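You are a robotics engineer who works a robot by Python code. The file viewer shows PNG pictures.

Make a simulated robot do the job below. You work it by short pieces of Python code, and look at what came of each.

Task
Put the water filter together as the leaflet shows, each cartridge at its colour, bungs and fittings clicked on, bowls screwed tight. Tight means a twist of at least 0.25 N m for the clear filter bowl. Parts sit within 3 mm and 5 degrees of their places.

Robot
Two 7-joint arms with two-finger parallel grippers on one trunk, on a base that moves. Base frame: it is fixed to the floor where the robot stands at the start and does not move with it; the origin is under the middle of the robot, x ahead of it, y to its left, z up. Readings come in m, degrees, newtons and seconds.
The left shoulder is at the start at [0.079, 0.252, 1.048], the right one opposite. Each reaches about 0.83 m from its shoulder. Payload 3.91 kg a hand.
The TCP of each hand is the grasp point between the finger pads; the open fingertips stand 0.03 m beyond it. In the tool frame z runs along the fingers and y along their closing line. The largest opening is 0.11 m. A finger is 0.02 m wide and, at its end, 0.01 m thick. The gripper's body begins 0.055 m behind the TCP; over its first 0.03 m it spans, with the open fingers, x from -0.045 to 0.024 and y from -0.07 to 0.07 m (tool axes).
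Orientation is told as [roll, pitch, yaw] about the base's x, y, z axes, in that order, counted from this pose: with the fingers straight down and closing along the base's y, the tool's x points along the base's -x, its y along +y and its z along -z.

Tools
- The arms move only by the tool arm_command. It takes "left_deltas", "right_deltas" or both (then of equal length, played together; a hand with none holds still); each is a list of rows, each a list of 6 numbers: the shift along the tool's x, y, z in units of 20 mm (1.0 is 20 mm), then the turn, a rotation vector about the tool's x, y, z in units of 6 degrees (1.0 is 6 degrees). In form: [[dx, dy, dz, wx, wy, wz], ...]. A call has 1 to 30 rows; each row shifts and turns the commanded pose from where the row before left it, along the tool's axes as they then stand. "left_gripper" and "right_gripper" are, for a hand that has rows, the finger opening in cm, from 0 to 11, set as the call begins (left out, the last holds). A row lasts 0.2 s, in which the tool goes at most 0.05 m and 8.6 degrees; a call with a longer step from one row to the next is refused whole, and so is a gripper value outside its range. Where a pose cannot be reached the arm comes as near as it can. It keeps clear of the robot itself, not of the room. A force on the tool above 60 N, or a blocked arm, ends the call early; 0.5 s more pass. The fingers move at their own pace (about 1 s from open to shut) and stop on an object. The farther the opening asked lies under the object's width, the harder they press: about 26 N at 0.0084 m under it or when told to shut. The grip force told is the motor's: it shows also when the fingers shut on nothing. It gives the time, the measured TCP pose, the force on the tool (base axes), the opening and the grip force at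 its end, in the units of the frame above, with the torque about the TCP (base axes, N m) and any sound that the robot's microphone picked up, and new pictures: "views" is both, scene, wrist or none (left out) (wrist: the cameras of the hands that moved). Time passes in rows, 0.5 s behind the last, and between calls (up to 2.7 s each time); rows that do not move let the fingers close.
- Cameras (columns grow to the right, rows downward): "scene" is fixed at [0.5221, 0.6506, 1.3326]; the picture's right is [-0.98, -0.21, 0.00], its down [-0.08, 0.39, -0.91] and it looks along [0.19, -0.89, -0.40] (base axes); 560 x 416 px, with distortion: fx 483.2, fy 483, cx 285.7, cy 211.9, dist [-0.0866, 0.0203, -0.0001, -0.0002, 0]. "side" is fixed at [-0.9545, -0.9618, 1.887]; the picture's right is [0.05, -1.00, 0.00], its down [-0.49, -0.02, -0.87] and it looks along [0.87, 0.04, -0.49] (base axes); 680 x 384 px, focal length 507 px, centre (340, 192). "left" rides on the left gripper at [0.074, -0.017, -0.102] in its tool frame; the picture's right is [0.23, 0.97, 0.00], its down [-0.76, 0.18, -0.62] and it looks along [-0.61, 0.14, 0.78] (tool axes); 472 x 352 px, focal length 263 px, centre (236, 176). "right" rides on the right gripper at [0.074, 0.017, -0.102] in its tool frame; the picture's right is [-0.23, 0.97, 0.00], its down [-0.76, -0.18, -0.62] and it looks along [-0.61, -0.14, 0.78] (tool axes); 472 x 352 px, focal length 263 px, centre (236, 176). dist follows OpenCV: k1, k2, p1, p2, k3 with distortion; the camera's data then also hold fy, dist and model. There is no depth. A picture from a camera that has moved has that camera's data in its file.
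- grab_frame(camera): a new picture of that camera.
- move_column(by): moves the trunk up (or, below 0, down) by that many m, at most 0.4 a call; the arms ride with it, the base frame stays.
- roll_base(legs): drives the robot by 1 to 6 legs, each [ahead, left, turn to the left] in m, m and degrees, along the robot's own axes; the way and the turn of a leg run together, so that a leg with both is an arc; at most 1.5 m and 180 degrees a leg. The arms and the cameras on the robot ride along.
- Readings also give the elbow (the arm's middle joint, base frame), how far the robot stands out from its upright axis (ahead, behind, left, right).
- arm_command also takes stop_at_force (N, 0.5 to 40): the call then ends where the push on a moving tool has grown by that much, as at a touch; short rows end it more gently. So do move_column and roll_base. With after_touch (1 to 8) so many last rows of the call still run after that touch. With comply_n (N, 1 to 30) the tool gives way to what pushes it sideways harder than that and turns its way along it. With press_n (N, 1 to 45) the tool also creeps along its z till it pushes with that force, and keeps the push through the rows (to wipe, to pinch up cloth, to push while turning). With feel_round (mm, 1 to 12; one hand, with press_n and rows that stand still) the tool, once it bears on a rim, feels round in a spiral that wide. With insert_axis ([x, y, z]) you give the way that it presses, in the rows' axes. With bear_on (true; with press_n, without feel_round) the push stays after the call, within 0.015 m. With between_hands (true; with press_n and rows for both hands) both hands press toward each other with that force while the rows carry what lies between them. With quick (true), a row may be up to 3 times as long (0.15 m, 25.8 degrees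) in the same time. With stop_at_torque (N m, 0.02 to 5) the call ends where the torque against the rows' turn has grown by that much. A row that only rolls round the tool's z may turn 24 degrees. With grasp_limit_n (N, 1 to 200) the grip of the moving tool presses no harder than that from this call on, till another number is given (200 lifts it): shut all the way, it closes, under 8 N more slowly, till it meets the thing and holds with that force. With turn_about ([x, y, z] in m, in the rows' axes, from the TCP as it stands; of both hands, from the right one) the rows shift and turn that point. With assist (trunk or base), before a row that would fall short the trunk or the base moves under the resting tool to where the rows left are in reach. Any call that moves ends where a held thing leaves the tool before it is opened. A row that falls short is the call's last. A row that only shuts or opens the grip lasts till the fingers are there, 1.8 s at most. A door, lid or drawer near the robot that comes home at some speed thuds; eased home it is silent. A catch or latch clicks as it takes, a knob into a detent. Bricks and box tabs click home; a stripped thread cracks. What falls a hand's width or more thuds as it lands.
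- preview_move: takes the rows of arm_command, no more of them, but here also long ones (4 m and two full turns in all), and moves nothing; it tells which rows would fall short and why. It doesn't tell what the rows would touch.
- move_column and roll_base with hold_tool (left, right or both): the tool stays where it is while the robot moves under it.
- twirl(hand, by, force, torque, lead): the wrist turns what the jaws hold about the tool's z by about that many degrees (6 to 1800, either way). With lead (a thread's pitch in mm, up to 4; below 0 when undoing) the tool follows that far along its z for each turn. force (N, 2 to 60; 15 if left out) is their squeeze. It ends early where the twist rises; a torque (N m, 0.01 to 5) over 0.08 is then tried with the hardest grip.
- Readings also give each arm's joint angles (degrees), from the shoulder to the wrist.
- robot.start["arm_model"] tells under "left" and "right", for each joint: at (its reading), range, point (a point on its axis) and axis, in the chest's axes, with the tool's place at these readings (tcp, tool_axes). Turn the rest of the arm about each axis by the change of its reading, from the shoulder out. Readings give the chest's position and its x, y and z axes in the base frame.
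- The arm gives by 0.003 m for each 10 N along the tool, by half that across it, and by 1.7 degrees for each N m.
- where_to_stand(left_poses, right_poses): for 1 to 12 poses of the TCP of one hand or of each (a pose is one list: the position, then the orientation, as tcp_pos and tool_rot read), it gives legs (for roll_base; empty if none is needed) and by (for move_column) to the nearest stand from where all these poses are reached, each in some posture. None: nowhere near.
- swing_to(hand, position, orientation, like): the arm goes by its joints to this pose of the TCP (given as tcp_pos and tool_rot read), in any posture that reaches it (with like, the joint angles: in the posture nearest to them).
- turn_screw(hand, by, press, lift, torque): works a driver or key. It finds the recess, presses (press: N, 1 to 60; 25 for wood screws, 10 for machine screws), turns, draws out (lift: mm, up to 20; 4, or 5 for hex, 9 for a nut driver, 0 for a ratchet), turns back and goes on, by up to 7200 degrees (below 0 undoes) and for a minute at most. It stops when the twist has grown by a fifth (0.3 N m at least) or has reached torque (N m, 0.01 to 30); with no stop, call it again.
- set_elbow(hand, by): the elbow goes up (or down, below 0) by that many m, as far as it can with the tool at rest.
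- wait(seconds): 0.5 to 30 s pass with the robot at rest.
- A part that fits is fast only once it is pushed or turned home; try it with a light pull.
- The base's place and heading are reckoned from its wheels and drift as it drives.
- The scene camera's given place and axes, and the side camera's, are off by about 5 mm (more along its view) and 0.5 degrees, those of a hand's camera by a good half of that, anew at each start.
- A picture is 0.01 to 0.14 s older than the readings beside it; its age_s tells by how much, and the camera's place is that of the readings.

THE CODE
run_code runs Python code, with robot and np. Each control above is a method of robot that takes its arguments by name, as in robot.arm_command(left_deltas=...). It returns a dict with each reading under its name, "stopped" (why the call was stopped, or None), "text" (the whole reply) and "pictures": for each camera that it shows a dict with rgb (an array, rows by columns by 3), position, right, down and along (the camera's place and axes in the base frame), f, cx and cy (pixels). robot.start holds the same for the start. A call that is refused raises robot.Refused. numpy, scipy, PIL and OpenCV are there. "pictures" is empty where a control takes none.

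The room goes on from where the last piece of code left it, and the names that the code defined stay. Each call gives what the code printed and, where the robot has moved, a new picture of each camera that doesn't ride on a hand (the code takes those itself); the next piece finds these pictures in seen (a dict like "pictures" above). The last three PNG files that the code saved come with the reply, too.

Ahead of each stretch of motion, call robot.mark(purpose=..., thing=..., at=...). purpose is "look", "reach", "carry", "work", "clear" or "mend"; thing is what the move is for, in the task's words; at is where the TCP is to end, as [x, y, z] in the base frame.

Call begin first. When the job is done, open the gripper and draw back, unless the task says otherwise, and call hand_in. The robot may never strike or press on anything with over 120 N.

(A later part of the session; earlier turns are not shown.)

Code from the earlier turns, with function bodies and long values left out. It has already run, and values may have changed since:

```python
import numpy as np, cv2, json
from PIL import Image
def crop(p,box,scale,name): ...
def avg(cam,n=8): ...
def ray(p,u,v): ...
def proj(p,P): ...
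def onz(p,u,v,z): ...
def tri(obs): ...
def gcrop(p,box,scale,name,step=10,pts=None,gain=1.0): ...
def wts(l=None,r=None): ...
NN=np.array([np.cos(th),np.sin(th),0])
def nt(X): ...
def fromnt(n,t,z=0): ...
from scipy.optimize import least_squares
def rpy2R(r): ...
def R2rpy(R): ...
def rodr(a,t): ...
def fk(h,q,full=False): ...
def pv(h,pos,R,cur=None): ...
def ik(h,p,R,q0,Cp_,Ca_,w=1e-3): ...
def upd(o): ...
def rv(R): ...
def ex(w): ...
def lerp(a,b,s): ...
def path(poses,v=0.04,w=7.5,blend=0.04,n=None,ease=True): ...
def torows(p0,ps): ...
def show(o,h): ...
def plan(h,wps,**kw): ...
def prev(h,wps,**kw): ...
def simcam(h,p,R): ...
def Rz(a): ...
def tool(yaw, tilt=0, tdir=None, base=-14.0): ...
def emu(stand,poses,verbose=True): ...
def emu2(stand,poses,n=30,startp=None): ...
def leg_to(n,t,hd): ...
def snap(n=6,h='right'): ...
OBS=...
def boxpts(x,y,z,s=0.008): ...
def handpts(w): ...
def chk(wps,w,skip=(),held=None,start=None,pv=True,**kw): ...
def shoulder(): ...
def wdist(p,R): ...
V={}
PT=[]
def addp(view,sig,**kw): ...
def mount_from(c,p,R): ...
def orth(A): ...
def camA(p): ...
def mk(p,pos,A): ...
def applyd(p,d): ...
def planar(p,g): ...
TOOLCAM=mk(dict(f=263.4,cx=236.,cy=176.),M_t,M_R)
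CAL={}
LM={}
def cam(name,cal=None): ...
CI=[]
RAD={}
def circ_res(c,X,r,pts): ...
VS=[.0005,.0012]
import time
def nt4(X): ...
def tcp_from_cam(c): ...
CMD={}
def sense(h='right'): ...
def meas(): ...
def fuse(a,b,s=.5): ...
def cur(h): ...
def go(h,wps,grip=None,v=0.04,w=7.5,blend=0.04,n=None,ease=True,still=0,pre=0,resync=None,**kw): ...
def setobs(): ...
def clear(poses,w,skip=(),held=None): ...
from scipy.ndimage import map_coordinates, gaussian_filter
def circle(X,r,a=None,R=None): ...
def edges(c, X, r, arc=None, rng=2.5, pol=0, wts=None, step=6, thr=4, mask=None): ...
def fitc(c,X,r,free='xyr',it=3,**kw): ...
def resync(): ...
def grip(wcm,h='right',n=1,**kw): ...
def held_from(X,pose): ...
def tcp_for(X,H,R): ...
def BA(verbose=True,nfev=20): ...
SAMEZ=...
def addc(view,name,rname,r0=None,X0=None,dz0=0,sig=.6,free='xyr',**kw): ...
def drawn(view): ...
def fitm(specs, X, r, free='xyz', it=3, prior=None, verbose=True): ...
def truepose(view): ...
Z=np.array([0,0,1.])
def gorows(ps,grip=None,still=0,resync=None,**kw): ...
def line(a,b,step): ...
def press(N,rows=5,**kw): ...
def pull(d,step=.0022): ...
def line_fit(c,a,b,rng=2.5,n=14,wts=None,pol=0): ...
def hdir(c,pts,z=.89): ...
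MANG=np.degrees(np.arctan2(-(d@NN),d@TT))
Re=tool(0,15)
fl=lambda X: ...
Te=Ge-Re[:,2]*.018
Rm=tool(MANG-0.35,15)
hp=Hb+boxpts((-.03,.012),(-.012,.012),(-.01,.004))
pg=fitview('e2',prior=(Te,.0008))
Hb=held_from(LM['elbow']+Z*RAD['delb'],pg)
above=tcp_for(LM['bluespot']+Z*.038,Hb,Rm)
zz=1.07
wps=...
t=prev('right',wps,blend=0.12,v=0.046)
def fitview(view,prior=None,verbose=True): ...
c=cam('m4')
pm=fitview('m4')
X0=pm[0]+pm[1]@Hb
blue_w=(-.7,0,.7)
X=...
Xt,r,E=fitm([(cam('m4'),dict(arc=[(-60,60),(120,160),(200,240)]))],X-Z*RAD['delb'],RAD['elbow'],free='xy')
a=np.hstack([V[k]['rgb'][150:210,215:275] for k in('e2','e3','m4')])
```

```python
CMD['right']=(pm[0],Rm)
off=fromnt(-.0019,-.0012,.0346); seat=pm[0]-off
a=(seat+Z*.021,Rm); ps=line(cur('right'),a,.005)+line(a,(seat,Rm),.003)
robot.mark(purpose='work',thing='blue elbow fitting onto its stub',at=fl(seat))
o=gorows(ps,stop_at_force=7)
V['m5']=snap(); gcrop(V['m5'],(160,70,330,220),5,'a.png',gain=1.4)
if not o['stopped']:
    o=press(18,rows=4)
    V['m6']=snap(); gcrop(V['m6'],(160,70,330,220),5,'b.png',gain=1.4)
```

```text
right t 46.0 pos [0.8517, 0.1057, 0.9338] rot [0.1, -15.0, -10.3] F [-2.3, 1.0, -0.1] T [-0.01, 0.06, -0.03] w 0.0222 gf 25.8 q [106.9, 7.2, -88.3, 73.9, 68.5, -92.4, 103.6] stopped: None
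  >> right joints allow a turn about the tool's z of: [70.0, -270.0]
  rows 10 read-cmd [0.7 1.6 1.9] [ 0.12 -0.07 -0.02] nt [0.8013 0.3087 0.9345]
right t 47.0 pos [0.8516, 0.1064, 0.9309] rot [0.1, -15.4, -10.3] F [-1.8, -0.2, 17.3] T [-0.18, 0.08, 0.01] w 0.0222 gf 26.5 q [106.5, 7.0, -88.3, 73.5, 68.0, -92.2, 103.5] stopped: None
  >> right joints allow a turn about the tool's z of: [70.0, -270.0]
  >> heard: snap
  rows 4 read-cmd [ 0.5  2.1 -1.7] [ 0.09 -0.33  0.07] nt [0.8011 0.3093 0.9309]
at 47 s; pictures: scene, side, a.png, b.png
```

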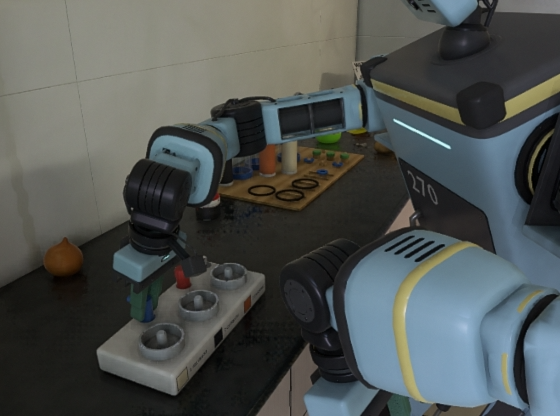

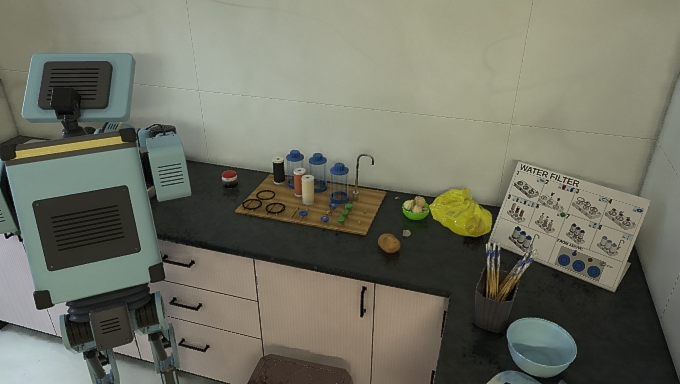

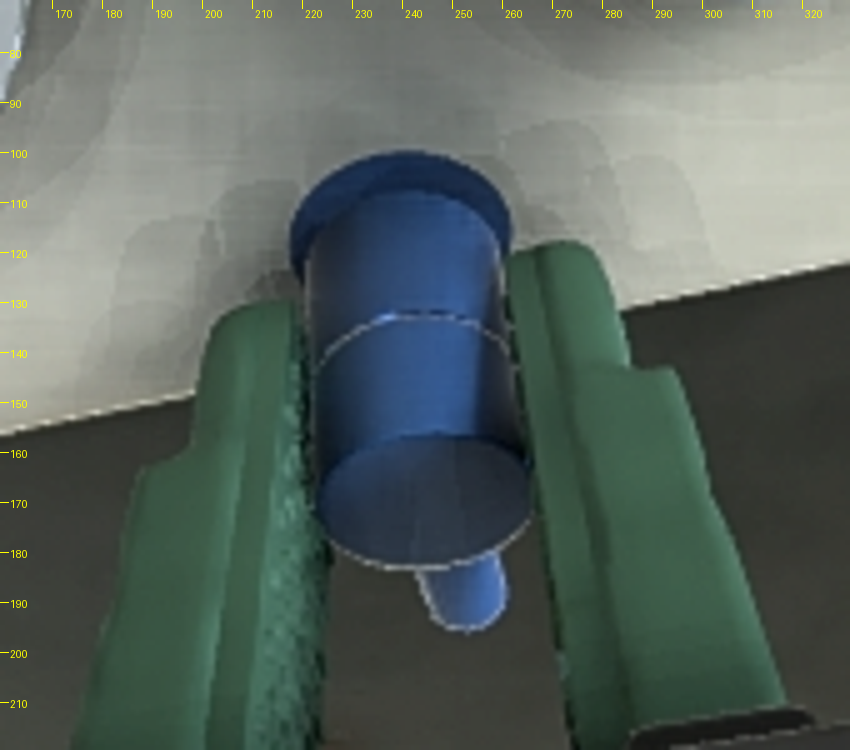

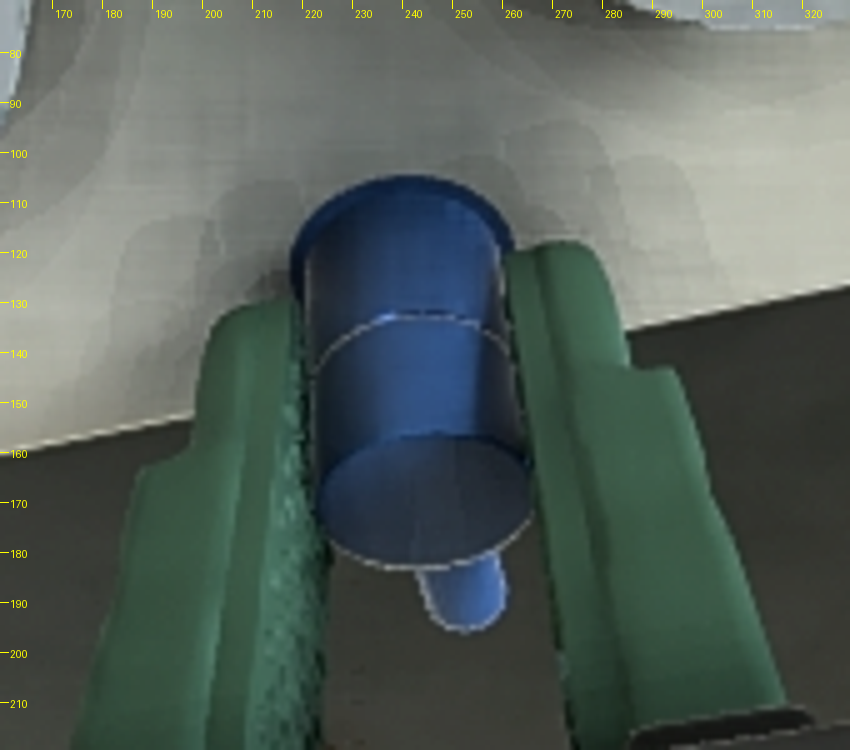

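```python
o=pull(.0095,.0032)
OBS['bluem']=(0.8054,0.3076,.012,.929); OBS['bluem2']=(0.826,0.309,.01,.927)
V['C_r']=avg('scene',12); V['S_r']=avg('side',12)
def ridge(c,X,r,rng=2.5,step=8,mask=None,arc=None):
    # darkest line (middle of a black cord) round a circle
    d=c['position']-X; a0=np.degrees(np.arctan2(d[1],d[0])); ang=a0+(np.arange(0,360,step) if arc is None else np.concatenate([np.arange(a,b+.1,step) for a,b in arc]))
    Q=proj(c,circle(X,r,ang)); T=proj(c,circle(X,r,ang+.5))-Q; T/=np.linalg.norm(T,axis=1)[:,None]; N=np.c_[T[:,1],-T[:,0]]
    N*=np.sign((N*(proj(c,circle(X,r*1.02,ang))-Q)).sum(1))[:,None]
    im=c['rgb'].astype(float)[:,:,0]; s=np.arange(-rng,rng+.01,.2); out=[];wd=[]
    for q,n,t,P3 in zip(Q,N,T,circle(X,r,ang)):
        if not(rng<q[0]<im.shape[1]-rng-1 and rng<q[1]<im.shape[0]-rng-1) or (mask and not mask(q)): continue
        pr=np.mean([map_coordinates(im,[(q+k*t+s[:,None]*n)[:,1],(q+k*t+s[:,None]*n)[:,0]],order=1) for k in(-.6,0,.6)],0)
        i=int(np.argmin(gaussian_filter(pr,3))); lo=pr[max(0,i-3):i+4].min(); l,h=pr[:i+1].max(),pr[i:].max()
        if min(l,h)-lo<15: continue
        a=i
        while a>0 and pr[a]<(l+lo)/2: a-=1
        b=i
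        while b<len(s)-1 and pr[b]<(h+lo)/2: b+=1
        sa=s[a]+.2*(pr[a]-(l+lo)/2)/(pr[a]-pr[a+1]+1e-9); sb=s[b]-.2*(pr[b]-(h+lo)/2)/(pr[b]-pr[b-1]+1e-9)
        out.append(q+n*(sa+sb)/2); wd.append((sb-sa)*((P3-c['position'])@c['along'])/c['f'])
    return np.array(out),np.array(wd)
def fitring(specs,X,r,free='xyzr',it=3,prior=None):
    X=np.array(X,float); Xp=X.copy()
    for k in range(it):
        E=[ridge(c,X,r,**kw) for c,kw in specs]
        def un(x):
            Y=X.copy(); rr=r
            for ch,val in zip(free,x):
                if ch=='r': rr=val
                else: Y['xyz'.index(ch)]=val
            return Y,rr
        def f(x):
            Y,rr=un(x); out=[circ_res(c,Y,rr,e[0]) for (c,_),e in zip(specs,E)]
            if prior is not None: out.append((Y-Xp)/np.array(prior)*.4)
            return np.concatenate(out)
        o=least_squares(f,[r if ch=='r' else X['xyz'.index(ch)] for ch in free],x_scale=.001,loss='cauchy',f_scale=.4); X,r=un(o.x)
    print('  ring',nt4(X),'r',round(r,5),[(len(e[0]),round(float(np.median(np.abs(circ_res(c,X,r,e[0])))),2),round(float(np.median(e[1])),4)) for (c,_),e in zip(specs,E)])
    return X,r,[e[0] for e in E]
for k in('ringA','ringB','ringC'):
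    X,r,E=fitring([(cam('C0'),dict(rng=3.5)),(cam('S0'),dict(rng=3))],LM[k],.035)
    X2,r,E=fitring([(cam('C_r'),dict(rng=3.5)),(cam('S_r'),dict(rng=3))],LM[k],.035)
gcrop(V['S_r'],(228,140,395,242),7,'a.png')
```

```text
right t 48.1 pos [0.8517, 0.1064, 0.9309] rot [0.1, -15.1, -10.3] F [-2.9, 2.0, -0.7] T [-0.03, 0.01, -0.02] w 0.0222 gf 26.0 q [106.5, 7.1, -88.1, 73.9, 68.0, -92.4, 103.6] stopped: None
  >> right joints allow a turn about the tool's z of: [70.0, -270.0]
  rows 5 read-cmd [ 0.1  0.  -9.4] [ 0.1  -0.12  0.07] nt [0.8012 0.3093 0.9309]
  ring [ 0.9604 -0.3309  0.8603] r 0.03539 [(45, 0.08, 0.0068), (42, 0.05, 0.0072)]
  ring [ 0.9605 -0.3308  0.8602] r 0.03537 [(45, 0.07, 0.0067), (41, 0.03, 0.0071)]
  ring [ 0.8664 -0.3166  0.8672] r 0.0354 [(45, 0.07, 0.0068), (42, 0.12, 0.0074)]
  ring [ 0.8665 -0.3167  0.8671] r 0.03545 [(45, 0.08, 0.0068), (43, 0.09, 0.0074)]
  ring [ 0.8674 -0.4165  0.8673] r 0.03506 [(45, 0.15, 0.0069), (45, 0.12, 0.0074)]
  ring [ 0.8675 -0.4164  0.8672] r 0.03507 [(45, 0.14, 0.0068), (45, 0.12, 0.0077)]
at 48 s; pictures: scene, side, a.png
```

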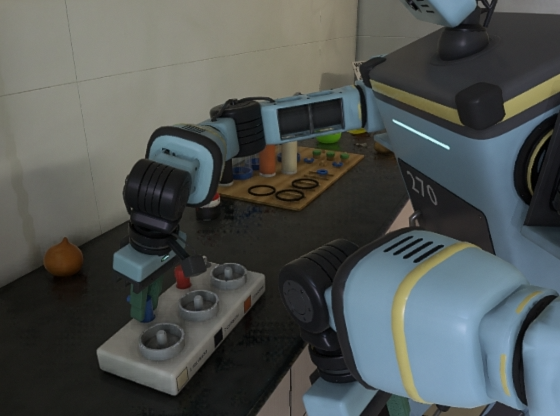

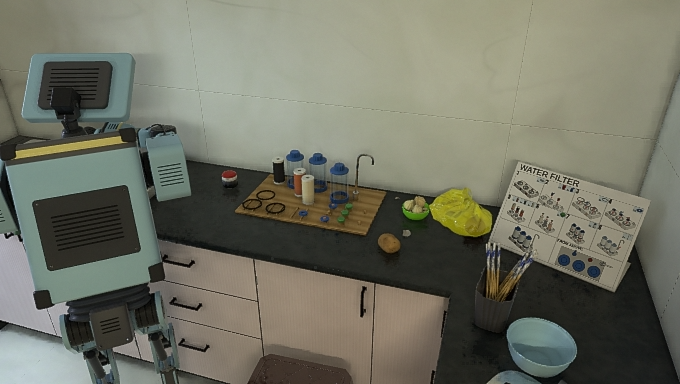

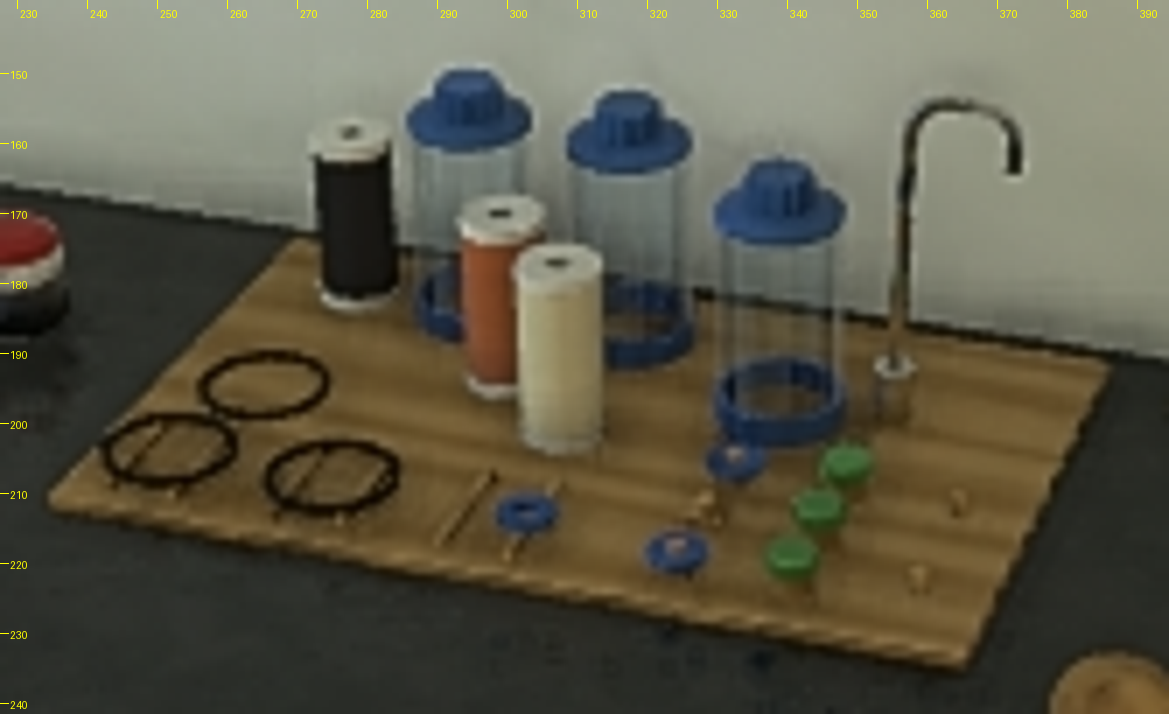

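```python
o=pull(.002)
LM['ringA']=fromnt(0.9605,-0.3308,0.8602); LM['ringB']=fromnt(0.8665,-0.3167,0.8671); LM['ringC']=fromnt(0.8675,-0.4164,0.8672)
p0=fuse(meas(),sense())[0]+Z*.002; CMD['right']=(p0,Rm)
Rv=tool(0,0); Tr=LM['ringB']+Z*(.03-.004); pre=Tr+Z*.05
wps=[(p0-Rm[:,2]*.08,Rm),(fromnt(0.88,-0.05,1.01),tool(0,5)),(pre+Z*.04,Rv),(pre,Rv)]
chk(wps,.044,blend=.12,v=.045); chk(wps[1:],.088,start=wps[0],blend=.12)
prev('right',wps+[(Tr,Rv)],blend=.12,v=.045)
```

```text
right t 48.8 pos [0.8516, 0.1064, 0.931] rot [0.1, -15.2, -10.3] F [-0.2, 2.7, -4.3] T [0.02, -0.05, -0.01] w 0.0222 gf 26.0 q [106.5, 7.2, -88.1, 74.1, 68.0, -92.4, 103.7] stopped: None
  >> right joints allow a turn about the tool's z of: [70.0, -270.0]
  rows 3 read-cmd [  0.   -0.  -11.4] [ 0.1  -0.18  0.07] nt [0.8012 0.3092 0.9309]
clear [(('finger', 'bluem'), 0.0081), (('finger', 'bluem2'), 0.0127), (('finger', 's1'), 0.0229), (('finger', 's2'), 0.0256), (('finger', 'redm'), 0.0482)]
18 rows: every row is in reach
clear [(('finger', 'bluem'), 0.0498), (('finger', 'redm'), 0.0508), (('finger', 'board'), 0.0561), (('finger', 'bluem2'), 0.0563), (('finger', 's2'), 0.064)]
19 rows: every row is in reach
at 49 s; pictures: scene, side
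```

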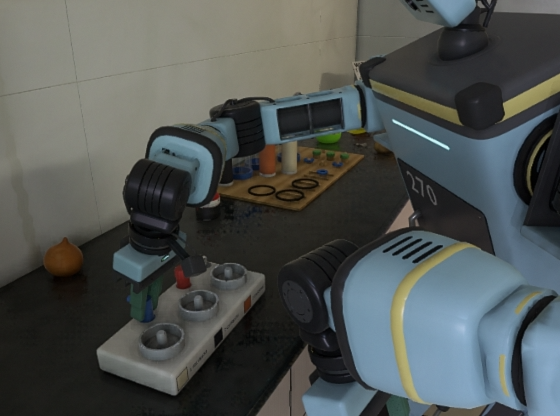

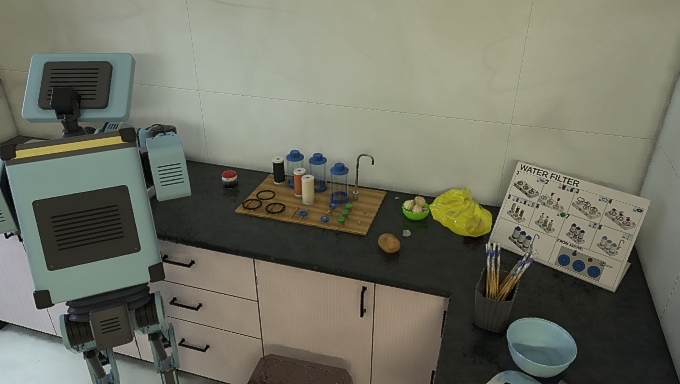

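```python
wps=[(p0+Z*.08-NN*.008,Rm),(fromnt(0.88,-0.05,1.01),tool(0,5)),(pre+Z*.04,Rv),(pre,Rv)]
chk(wps,.088,blend=.12,v=.045,pv=False)
robot.mark(purpose='clear',thing='blue elbow fitting',at=fl(wps[0][0]))
grip(4.0)
robot.mark(purpose='reach',thing='first O-ring',at=fl(Tr))
o=go('right',wps,grip=8.5,blend=.12,v=.045)
V['r1']=snap(); c=cam('r1')
gcrop(V['r1'],(0,0,472,270),3,'a.png',step=20,pts=np.vstack([proj(c,circle(LM[k],.0353)) for k in('ringA','ringB','ringC')]))
```

```text
clear [(('finger', 's2'), 0.0232), (('finger', 's1'), 0.0237), (('finger', 'bluem'), 0.03), (('finger', 'bluem2'), 0.0329), (('finger', 'redm'), 0.0352)]
right t 49.8 pos [0.8518, 0.1053, 0.9308] rot [0.1, -15.1, -10.3] F [0.4, -0.6, -0.1] T [0.0, 0.0, 0.01] w 0.0399 gf 0.1 q [106.4, 7.2, -88.1, 74.1, 67.9, -92.5, 103.6] stopped: None
  >> right joints allow a turn about the tool's z of: [70.0, -270.0]
right t 53.9 pos [0.7634, -0.5174, 0.9431] rot [-0.1, -0.4, -14.0] F [0.5, 0.8, 0.5] T [-0.03, -0.04, 0.02] w 0.0853 gf 0.0 q [100.6, 121.1, -88.5, 129.3, 88.7, -77.7, 49.1] stopped: None
  >> right joints allow a turn about the tool's z of: [120.0, -220.0]
  rows 18 read-cmd [-0.6 -0.6  0. ] [-0.19 -0.36 -0.  ] cam-cmd [ 0.9 -0.4  1. ] [-0.2  -0.28  0.02] nt [ 0.8666 -0.3172  0.9436]
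at 54 s; pictures: scene, side, a.png
```

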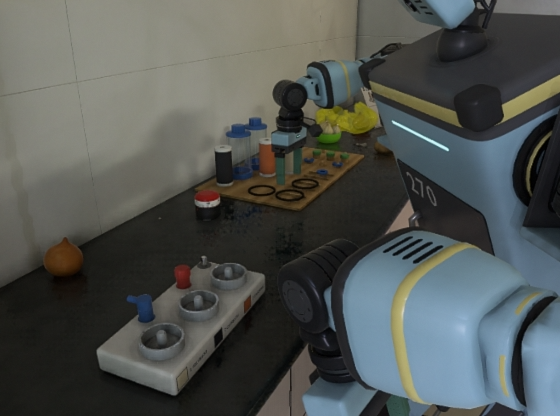

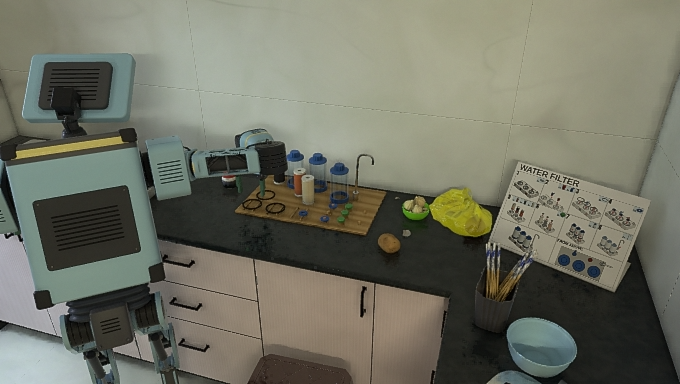

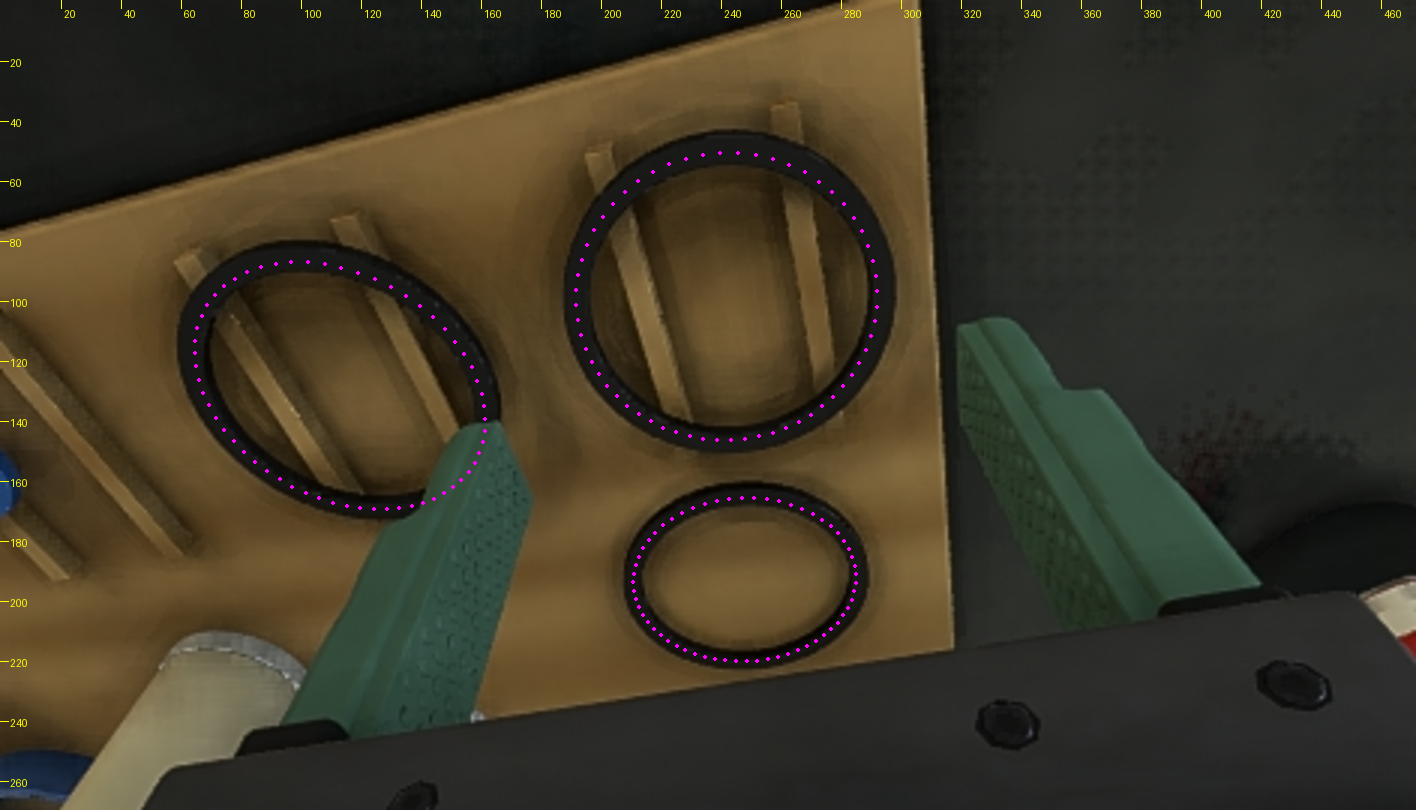

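```python
def addr(view,k,sig=.5,**kw):
    X,r,E=fitring([(cam(view),kw)],LM[k],RAD.get('ring',.0353),free='xyr'); RAD.setdefault('ring',r)
    CI[:]=[q for q in CI if not(q[0]==view and q[1]==k)]; CI.append((view,k,'ring',E[0],sig*max(1,np.sqrt(len(E[0])/12)))); return X
PT[:]=[q for q in PT if not(q[1].startswith('ring') and q[0] in('C0','S0'))]
for k in('ringA','ringB','ringC'):
    addr('C0',k,rng=3.5); addr('S0',k,rng=3)
addr('r1','ringB',rng=9); addr('r1','ringA',rng=6); addr('r1','ringC',rng=9,mask=lambda q:q[0]<132 or q[1]<130)
SAMEZ.append(('ringB','ringC'))
t0=time.time(); sd=BA(False); print(time.time()-t0)
for k in('ringA','ringB','ringC','sp1','sp2','sp3','redspot','washA','washB','washC'): print(k,nt4(LM[k]),(sd[1][k]*1000).round(1))
print(RAD['ring'],RAD['colo'],RAD['coli'],RAD['dcol'],(CAL['R']*1000).round(1))
pr=truepose('r1'); print(nt4(pr[0]),R2rpy(pr[1]),nt4(CMD['right'][0]))
gcrop(V['r1'],(175,30,310,160),9,'a.png',gain=2.2)
```

```text
ring [ 0.9605 -0.3311  0.8602] r 0.03534 [(45, 0.08, 0.0068)]
  ring [ 0.9607 -0.3308  0.8602] r 0.03545 [(43, 0.05, 0.0072)]
  ring [ 0.8668 -0.3171  0.8671] r 0.03547 [(45, 0.08, 0.0068)]
  ring [ 0.8662 -0.3165  0.8671] r 0.0353 [(43, 0.1, 0.0074)]
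  ring [ 0.8679 -0.417   0.8672] r 0.03524 [(45, 0.15, 0.0069)]
  ring [ 0.867  -0.4165  0.8672] r 0.03484 [(45, 0.14, 0.0075)]
  ring [ 0.8661 -0.316   0.8671] r 0.03571 [(45, 0.07, 0.0069)]
  ring [ 0.9593 -0.3302  0.8602] r 0.03574 [(45, 0.05, 0.0067)]
  ring [ 0.8666 -0.4154  0.8672] r 0.03571 [(33, 0.1, 0.0073)]
7.967238664627075
ringA [ 0.9601 -0.3307  0.8598] [1.  0.8 0.9]
ringB [ 0.8667 -0.3163  0.8667] [0.8 0.7 0.8]
ringC [ 0.8672 -0.4158  0.8667] [0.8 0.9 0.8]
sp1 [0.7396 0.3498 0.9149] [1.  0.9 1. ]
sp2 [0.7464 0.2526 0.9149] [0.9 0.7 1. ]
sp3 [0.7531 0.1551 0.9149] [0.8 0.7 1. ]
redspot [0.8137 0.2051 0.8911] [0.9 0.7 1. ]
washA [ 0.8643 -0.5348  0.8697] [1.7 2.  1.7]
washB [ 0.851  -0.6273  0.8707] [0.7 0.7 0.9]
washC [ 0.9505 -0.6266  0.8707] [0.9 0.7 0.9]
0.035757183902312785 0.03203308868726327 0.02835435892771179 -0.0075809691729568545 [-3.6 -2.8 -0.2 -1.9  2.1 -3.7]
[ 0.8679 -0.3174  0.9439] [ -0.10610999  -0.34052263 -13.97575588] [ 0.8665 -0.3167  0.9431]
at 54 s; pictures: a.png
```

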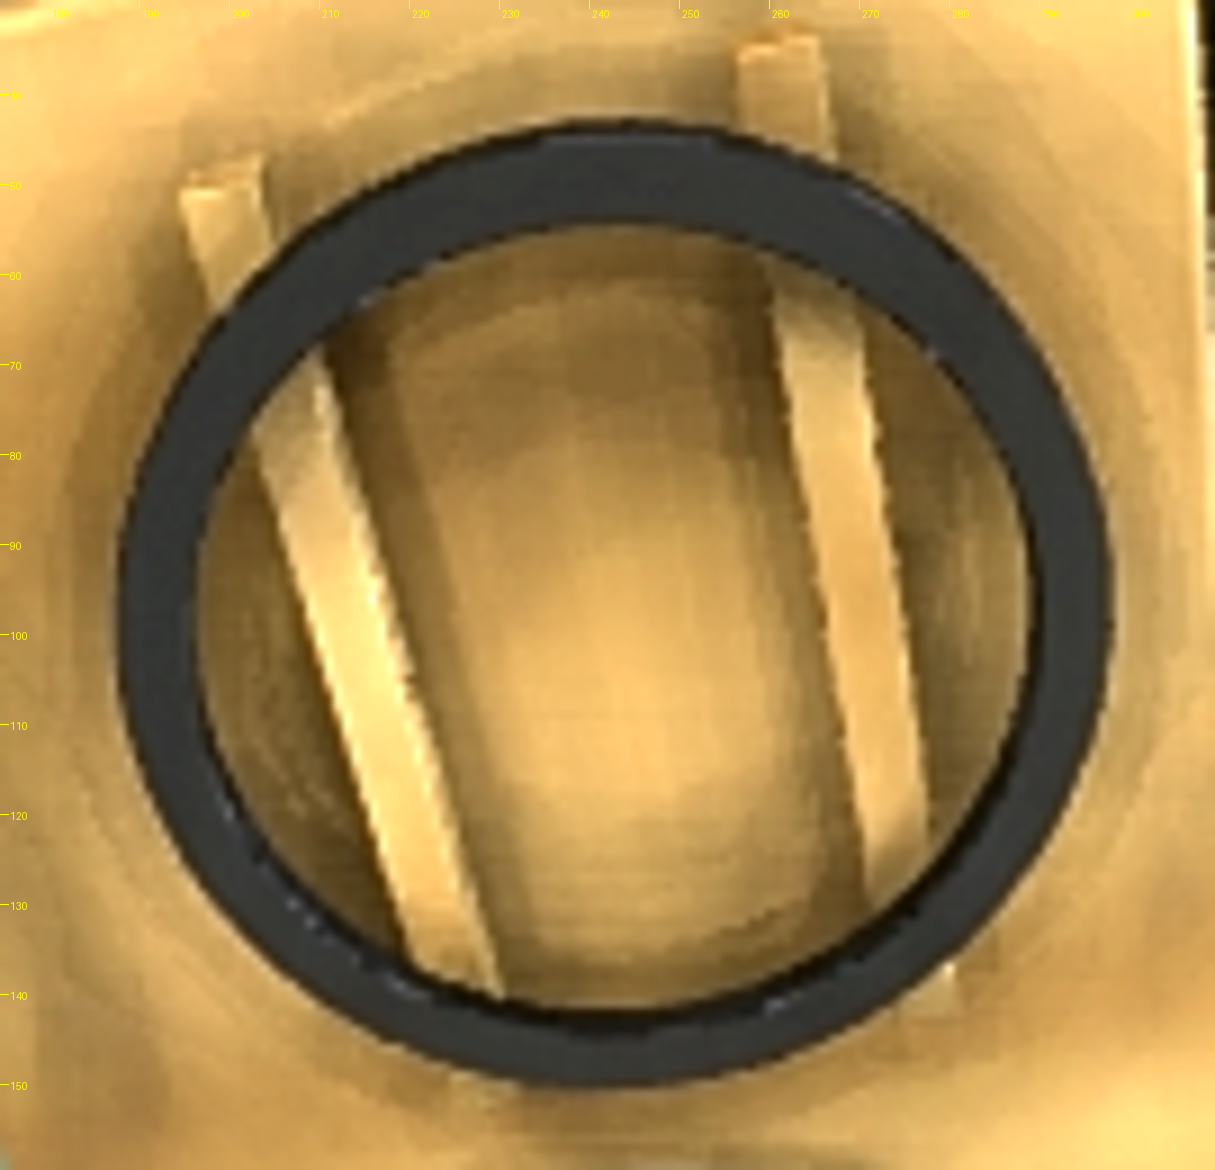

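```python
c=cam('r1'); Xc=LM['ringB']
def ringmodel(specs,X,ro=.0387,ri=.0327,h=.004,free='xyz',it=3,tilt=False,prior=None,verbose=True):
    # silhouette of a flat ring: outer near = lower edge, outer far = upper edge, inner near = upper edge, inner far = lower edge
    X=np.array(X,float); Xp=X.copy(); par=dict(x=X[0],y=X[1],z=X[2],o=ro,i=ri,h=h)
    segs=[('o',-1,(-70,70),1),('o',1,(110,250),1),('i',1,(-70,70),-1),('i',-1,(110,250),-1)]
    for k in range(it):
        E=[]
        for c,kw in specs:
            kw=dict(kw); rng=kw.pop('rng',3); use=kw.pop('use',(0,1,2,3))
            for j in use:
                rr,s,arc,pol=segs[j]
                e=edges(c,np.array([par['x'],par['y'],par['z']+s*par['h']/2]),par[rr],arc=arc,pol=pol,rng=rng if k==0 else min(rng,1.75),**kw)
                if len(e): E.append((c,rr,s,e))
        def f(x):
            q=dict(par); q.update(zip(free,x))
            out=[circ_res(c,np.array([q['x'],q['y'],q['z']+s*q['h']/2]),q[rr],e) for c,rr,s,e in E]
            if prior is not None: out.append((np.array([q['x'],q['y'],q['z']])-Xp)/np.array(prior)*.4)
            return np.concatenate(out)
        o=least_squares(f,[par[ch] for ch in free],x_scale=.001,loss='cauchy',f_scale=.4); par.update(zip(free,o.x))
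    X=np.array([par['x'],par['y'],par['z']])
    if verbose: print('  ringmodel',nt4(X),{k:round(float(par[k]),5) for k in'oih'},len(o.fun),np.median(np.abs(o.fun)).round(2))
    return X,par,E
X,par,E=ringmodel([(c,{})],Xc,free='xyoih')
X2,par2,E=ringmodel([(c,{})],LM['ringA'],free='xyoih')
RO,RI,RH=par['o'],par['i'],par['h']
CMD['right']=(pr[0],Rv)
Tr=X+Z*(.03-.0035)
o=go('right',[(Tr,Rv)],v=.02)
V['r2']=snap(); gcrop(V['r2'],(130,40,370,230),5,'a.png',gain=1.5)
```

```text
ringmodel [ 0.8668 -0.3164  0.8667] {'o': 0.03876, 'i': 0.03278, 'h': 0.00364} 95 0.09
  ringmodel [ 0.9603 -0.3307  0.8598] {'o': 0.03878, 'i': 0.03291, 'h': 0.00365} 96 0.07
right t 55.0 pos [0.7632, -0.5152, 0.8914] rot [-0.1, -0.4, -14.0] F [-0.2, -0.7, -0.1] T [-0.01, 0.0, 0.0] w 0.0853 gf 0.1 q [99.9, 117.9, -98.7, 127.5, 81.8, -69.3, 51.3] stopped: None
  >> right joints allow a turn about the tool's z of: [120.0, -220.0]
  rows 4 read-cmd [-1.6  1.1 -1.8] [-0.19 -0.36 -0.  ] cam-cmd [-0.1  1.4 -0.1] [-0.12 -0.31  0.05] nt [ 0.866  -0.3151  0.8922]
at 55 s; pictures: scene, side, a.png
```

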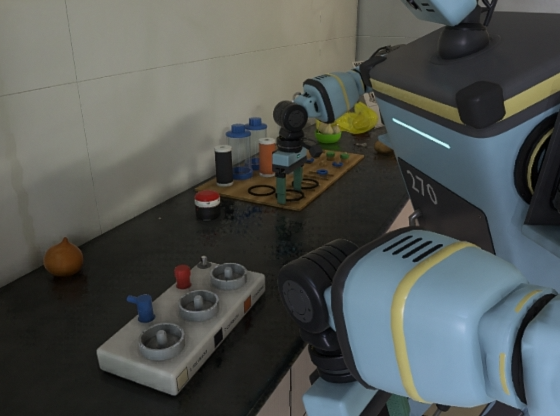

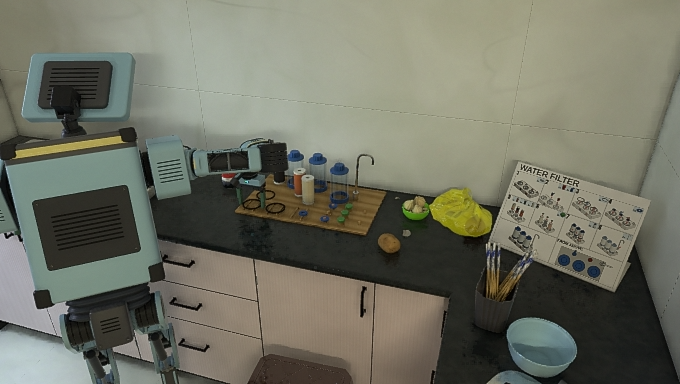

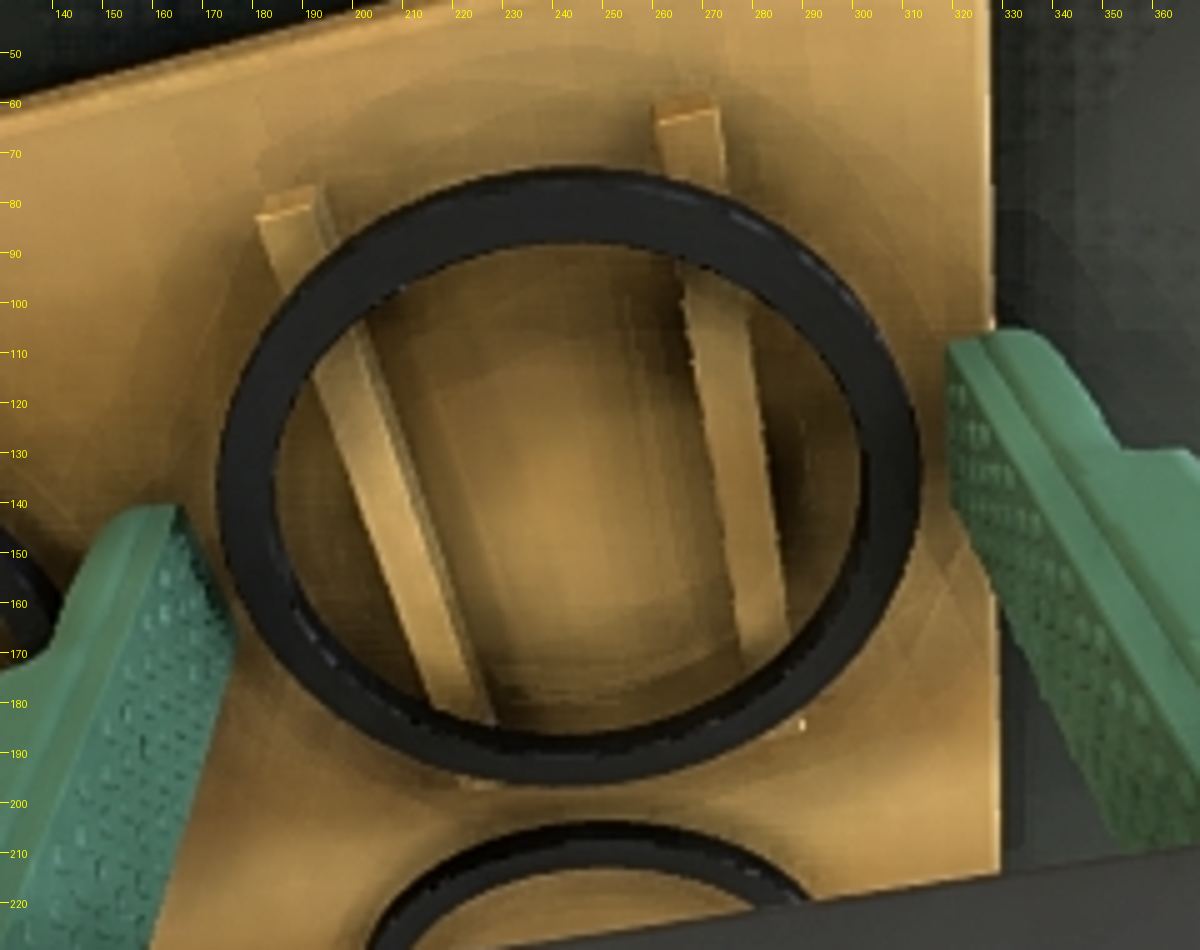

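```python
def ring_in_tool(view,H0=(0,0,.0265),**kw):
    c=cam(view); p=truepose(view); X,par,E=ringmodel([(c,kw)],p[0]+p[1]@np.array(H0),RO,RI,RH,free='xyz'); H=held_from(X,p); print('  ring in tool',(H*1000).round(2)); return H,X,E
H,_,_=ring_in_tool('r2',rng=4)
o=grip(0,grasp_limit_n=10)
V['r3']=snap(); H,_,E=ring_in_tool('r3',rng=4)
gcrop(V['r3'],(130,40,370,230),5,'a.png',gain=1.5,pts=np.vstack([e[3] for e in E]))
```

```text
ringmodel [ 0.8674 -0.3148  0.8671] {'o': 0.03876, 'i': 0.03278, 'h': 0.00364} 95 0.09
  ring in tool [-0.52  0.14 25.93]
right t 56.0 pos [0.7642, -0.5161, 0.8933] rot [-0.1, -0.4, -14.0] F [0.1, 0.2, -0.4] T [0.0, -0.02, 0.01] w 0.0775 gf 9.6 q [99.9, 118.0, -98.5, 127.5, 81.9, -69.5, 51.3] stopped: None
  >> right joints allow a turn about the tool's z of: [120.0, -220.0]
  ringmodel [ 0.8666 -0.3163  0.8673] {'o': 0.03876, 'i': 0.03278, 'h': 0.00364} 93 0.18
  ring in tool [-0.31 -0.12 25.48]
at 56 s; pictures: scene, side, a.png
```

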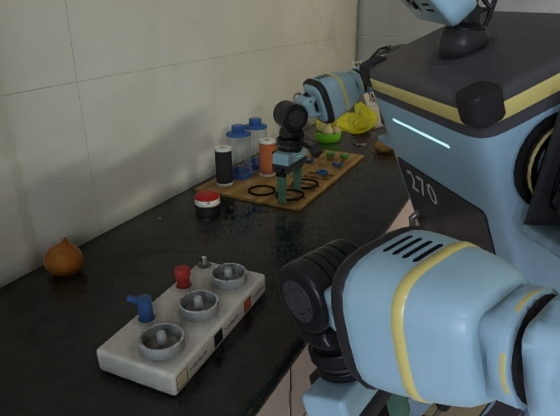

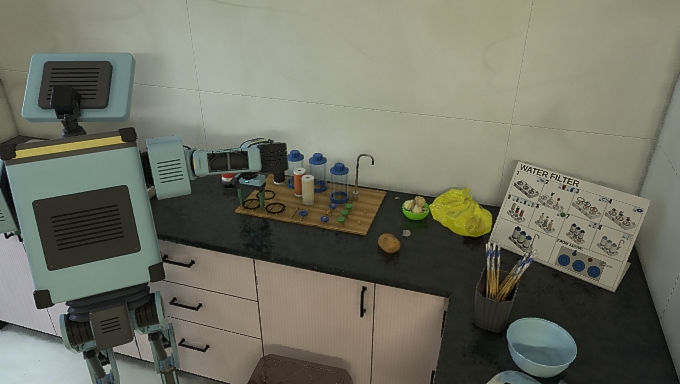

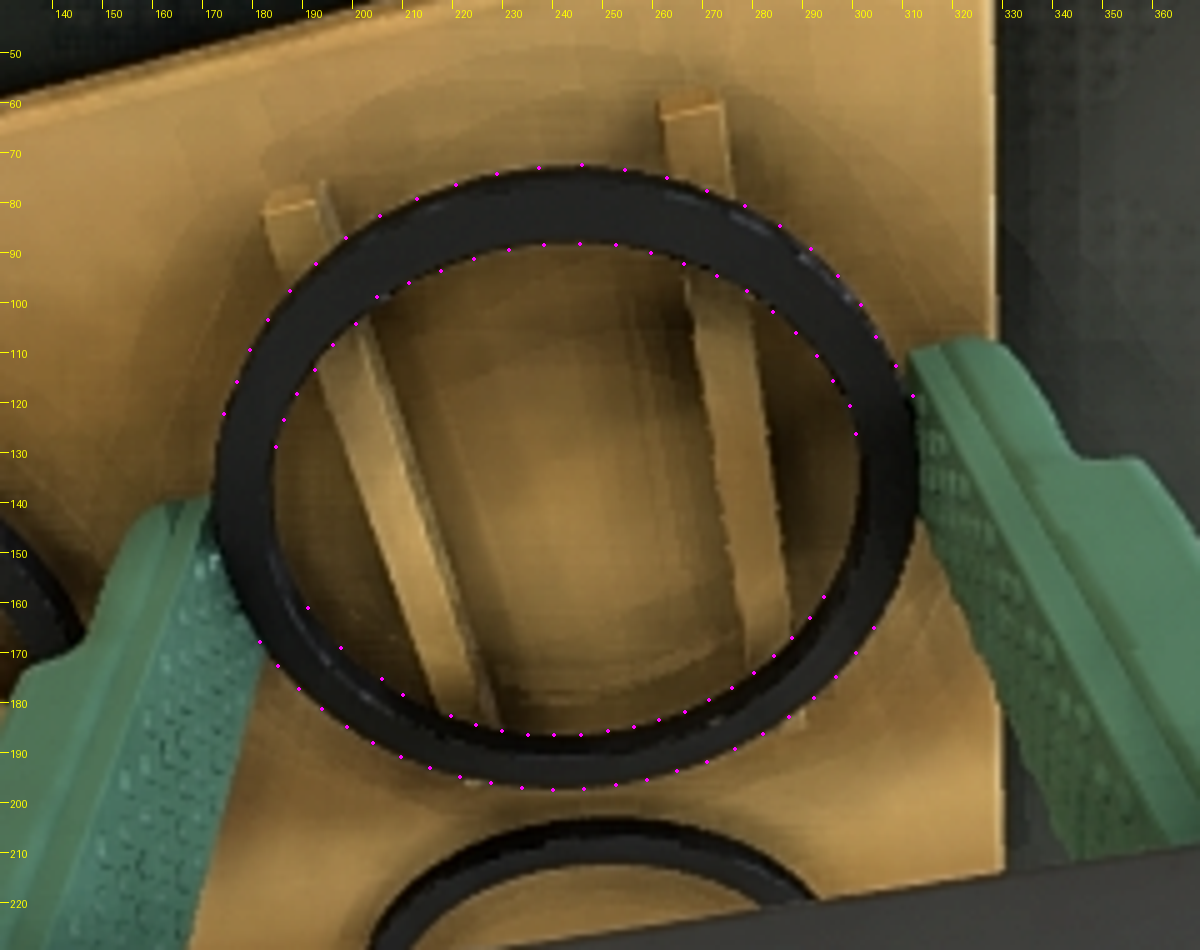

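```python
Hr=np.array([-.0004,0,.0257])
def setst():
    for i in(1,2,3): a=nt4(LM['sp%d'%i]); OBS['s%d'%i]=(a[0],a[1],.033,a[2])
setst()
ringpts=Hr+np.array([[.039*np.cos(a),.039*np.sin(a),.002] for a in np.linspace(0,6.28,24)])
def carry_ring(k,thing):
    p0=cur('right')[0]; Rm=tool(2,0); above=tcp_for(LM[k]+Z*.012,Hr,Rm); a=nt4(above)
    wps=[(p0+Z*.09,Rv),(fromnt(0.88,-0.06,1.0),tool(0,0)),(above+Z*.05,Rm),(above,Rm)]
    print(clear(path([cur('right')]+wps,v=.012,blend=.08)[3:],0.078,(),ringpts))
    t=prev('right',wps,blend=0.08,v=0.045)
    if 'every' in t:
        robot.mark(purpose='carry',thing=thing,at=fl(tcp_for(LM[k]-Z*.02,Hr,Rm)))
        return go('right',wps,blend=.08,v=.045)
o=carry_ring('sp1','first O-ring')
V['r4']=snap(); V['C_r4']=avg('scene',10)
gcrop(V['r4'],(0,0,472,270),3,'a.png',step=20,pts=proj(cam('r4'),[LM[k] for k in('redspot','greyspot','bluespot','sp1','sp2','sp3')]))
gcrop(V['C_r4'],(110,275,220,375),10,'b.png',gain=1.5)
```

```text
[(('finger', 's1'), 0.0097), (('held', 's1'), 0.0116), (('finger', 's2'), 0.0173), (('held', 's2'), 0.0274), (('held', 'bluem'), 0.0274)]
19 rows: every row is in reach
right t 60.2 pos [0.8007, 0.1604, 0.9522] rot [-0.1, -0.5, -12.1] F [0.5, 0.2, 0.1] T [-0.01, -0.03, -0.02] w 0.0775 gf 10.0 q [107.9, -2.6, -84.4, 60.1, 81.5, -92.2, 101.2] stopped: None
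  >> right joints allow a turn about the tool's z of: [70.0, -270.0]
  rows 19 read-cmd [-1.1 -0.5 -0.4] [-0.2  -0.47 -0.1 ] cam-cmd [-0.9  1.5 -1.2] [-0.07 -0.34 -0.17] nt [0.7382 0.3503 0.9518]
at 60 s; pictures: scene, side, a.png, b.png
```

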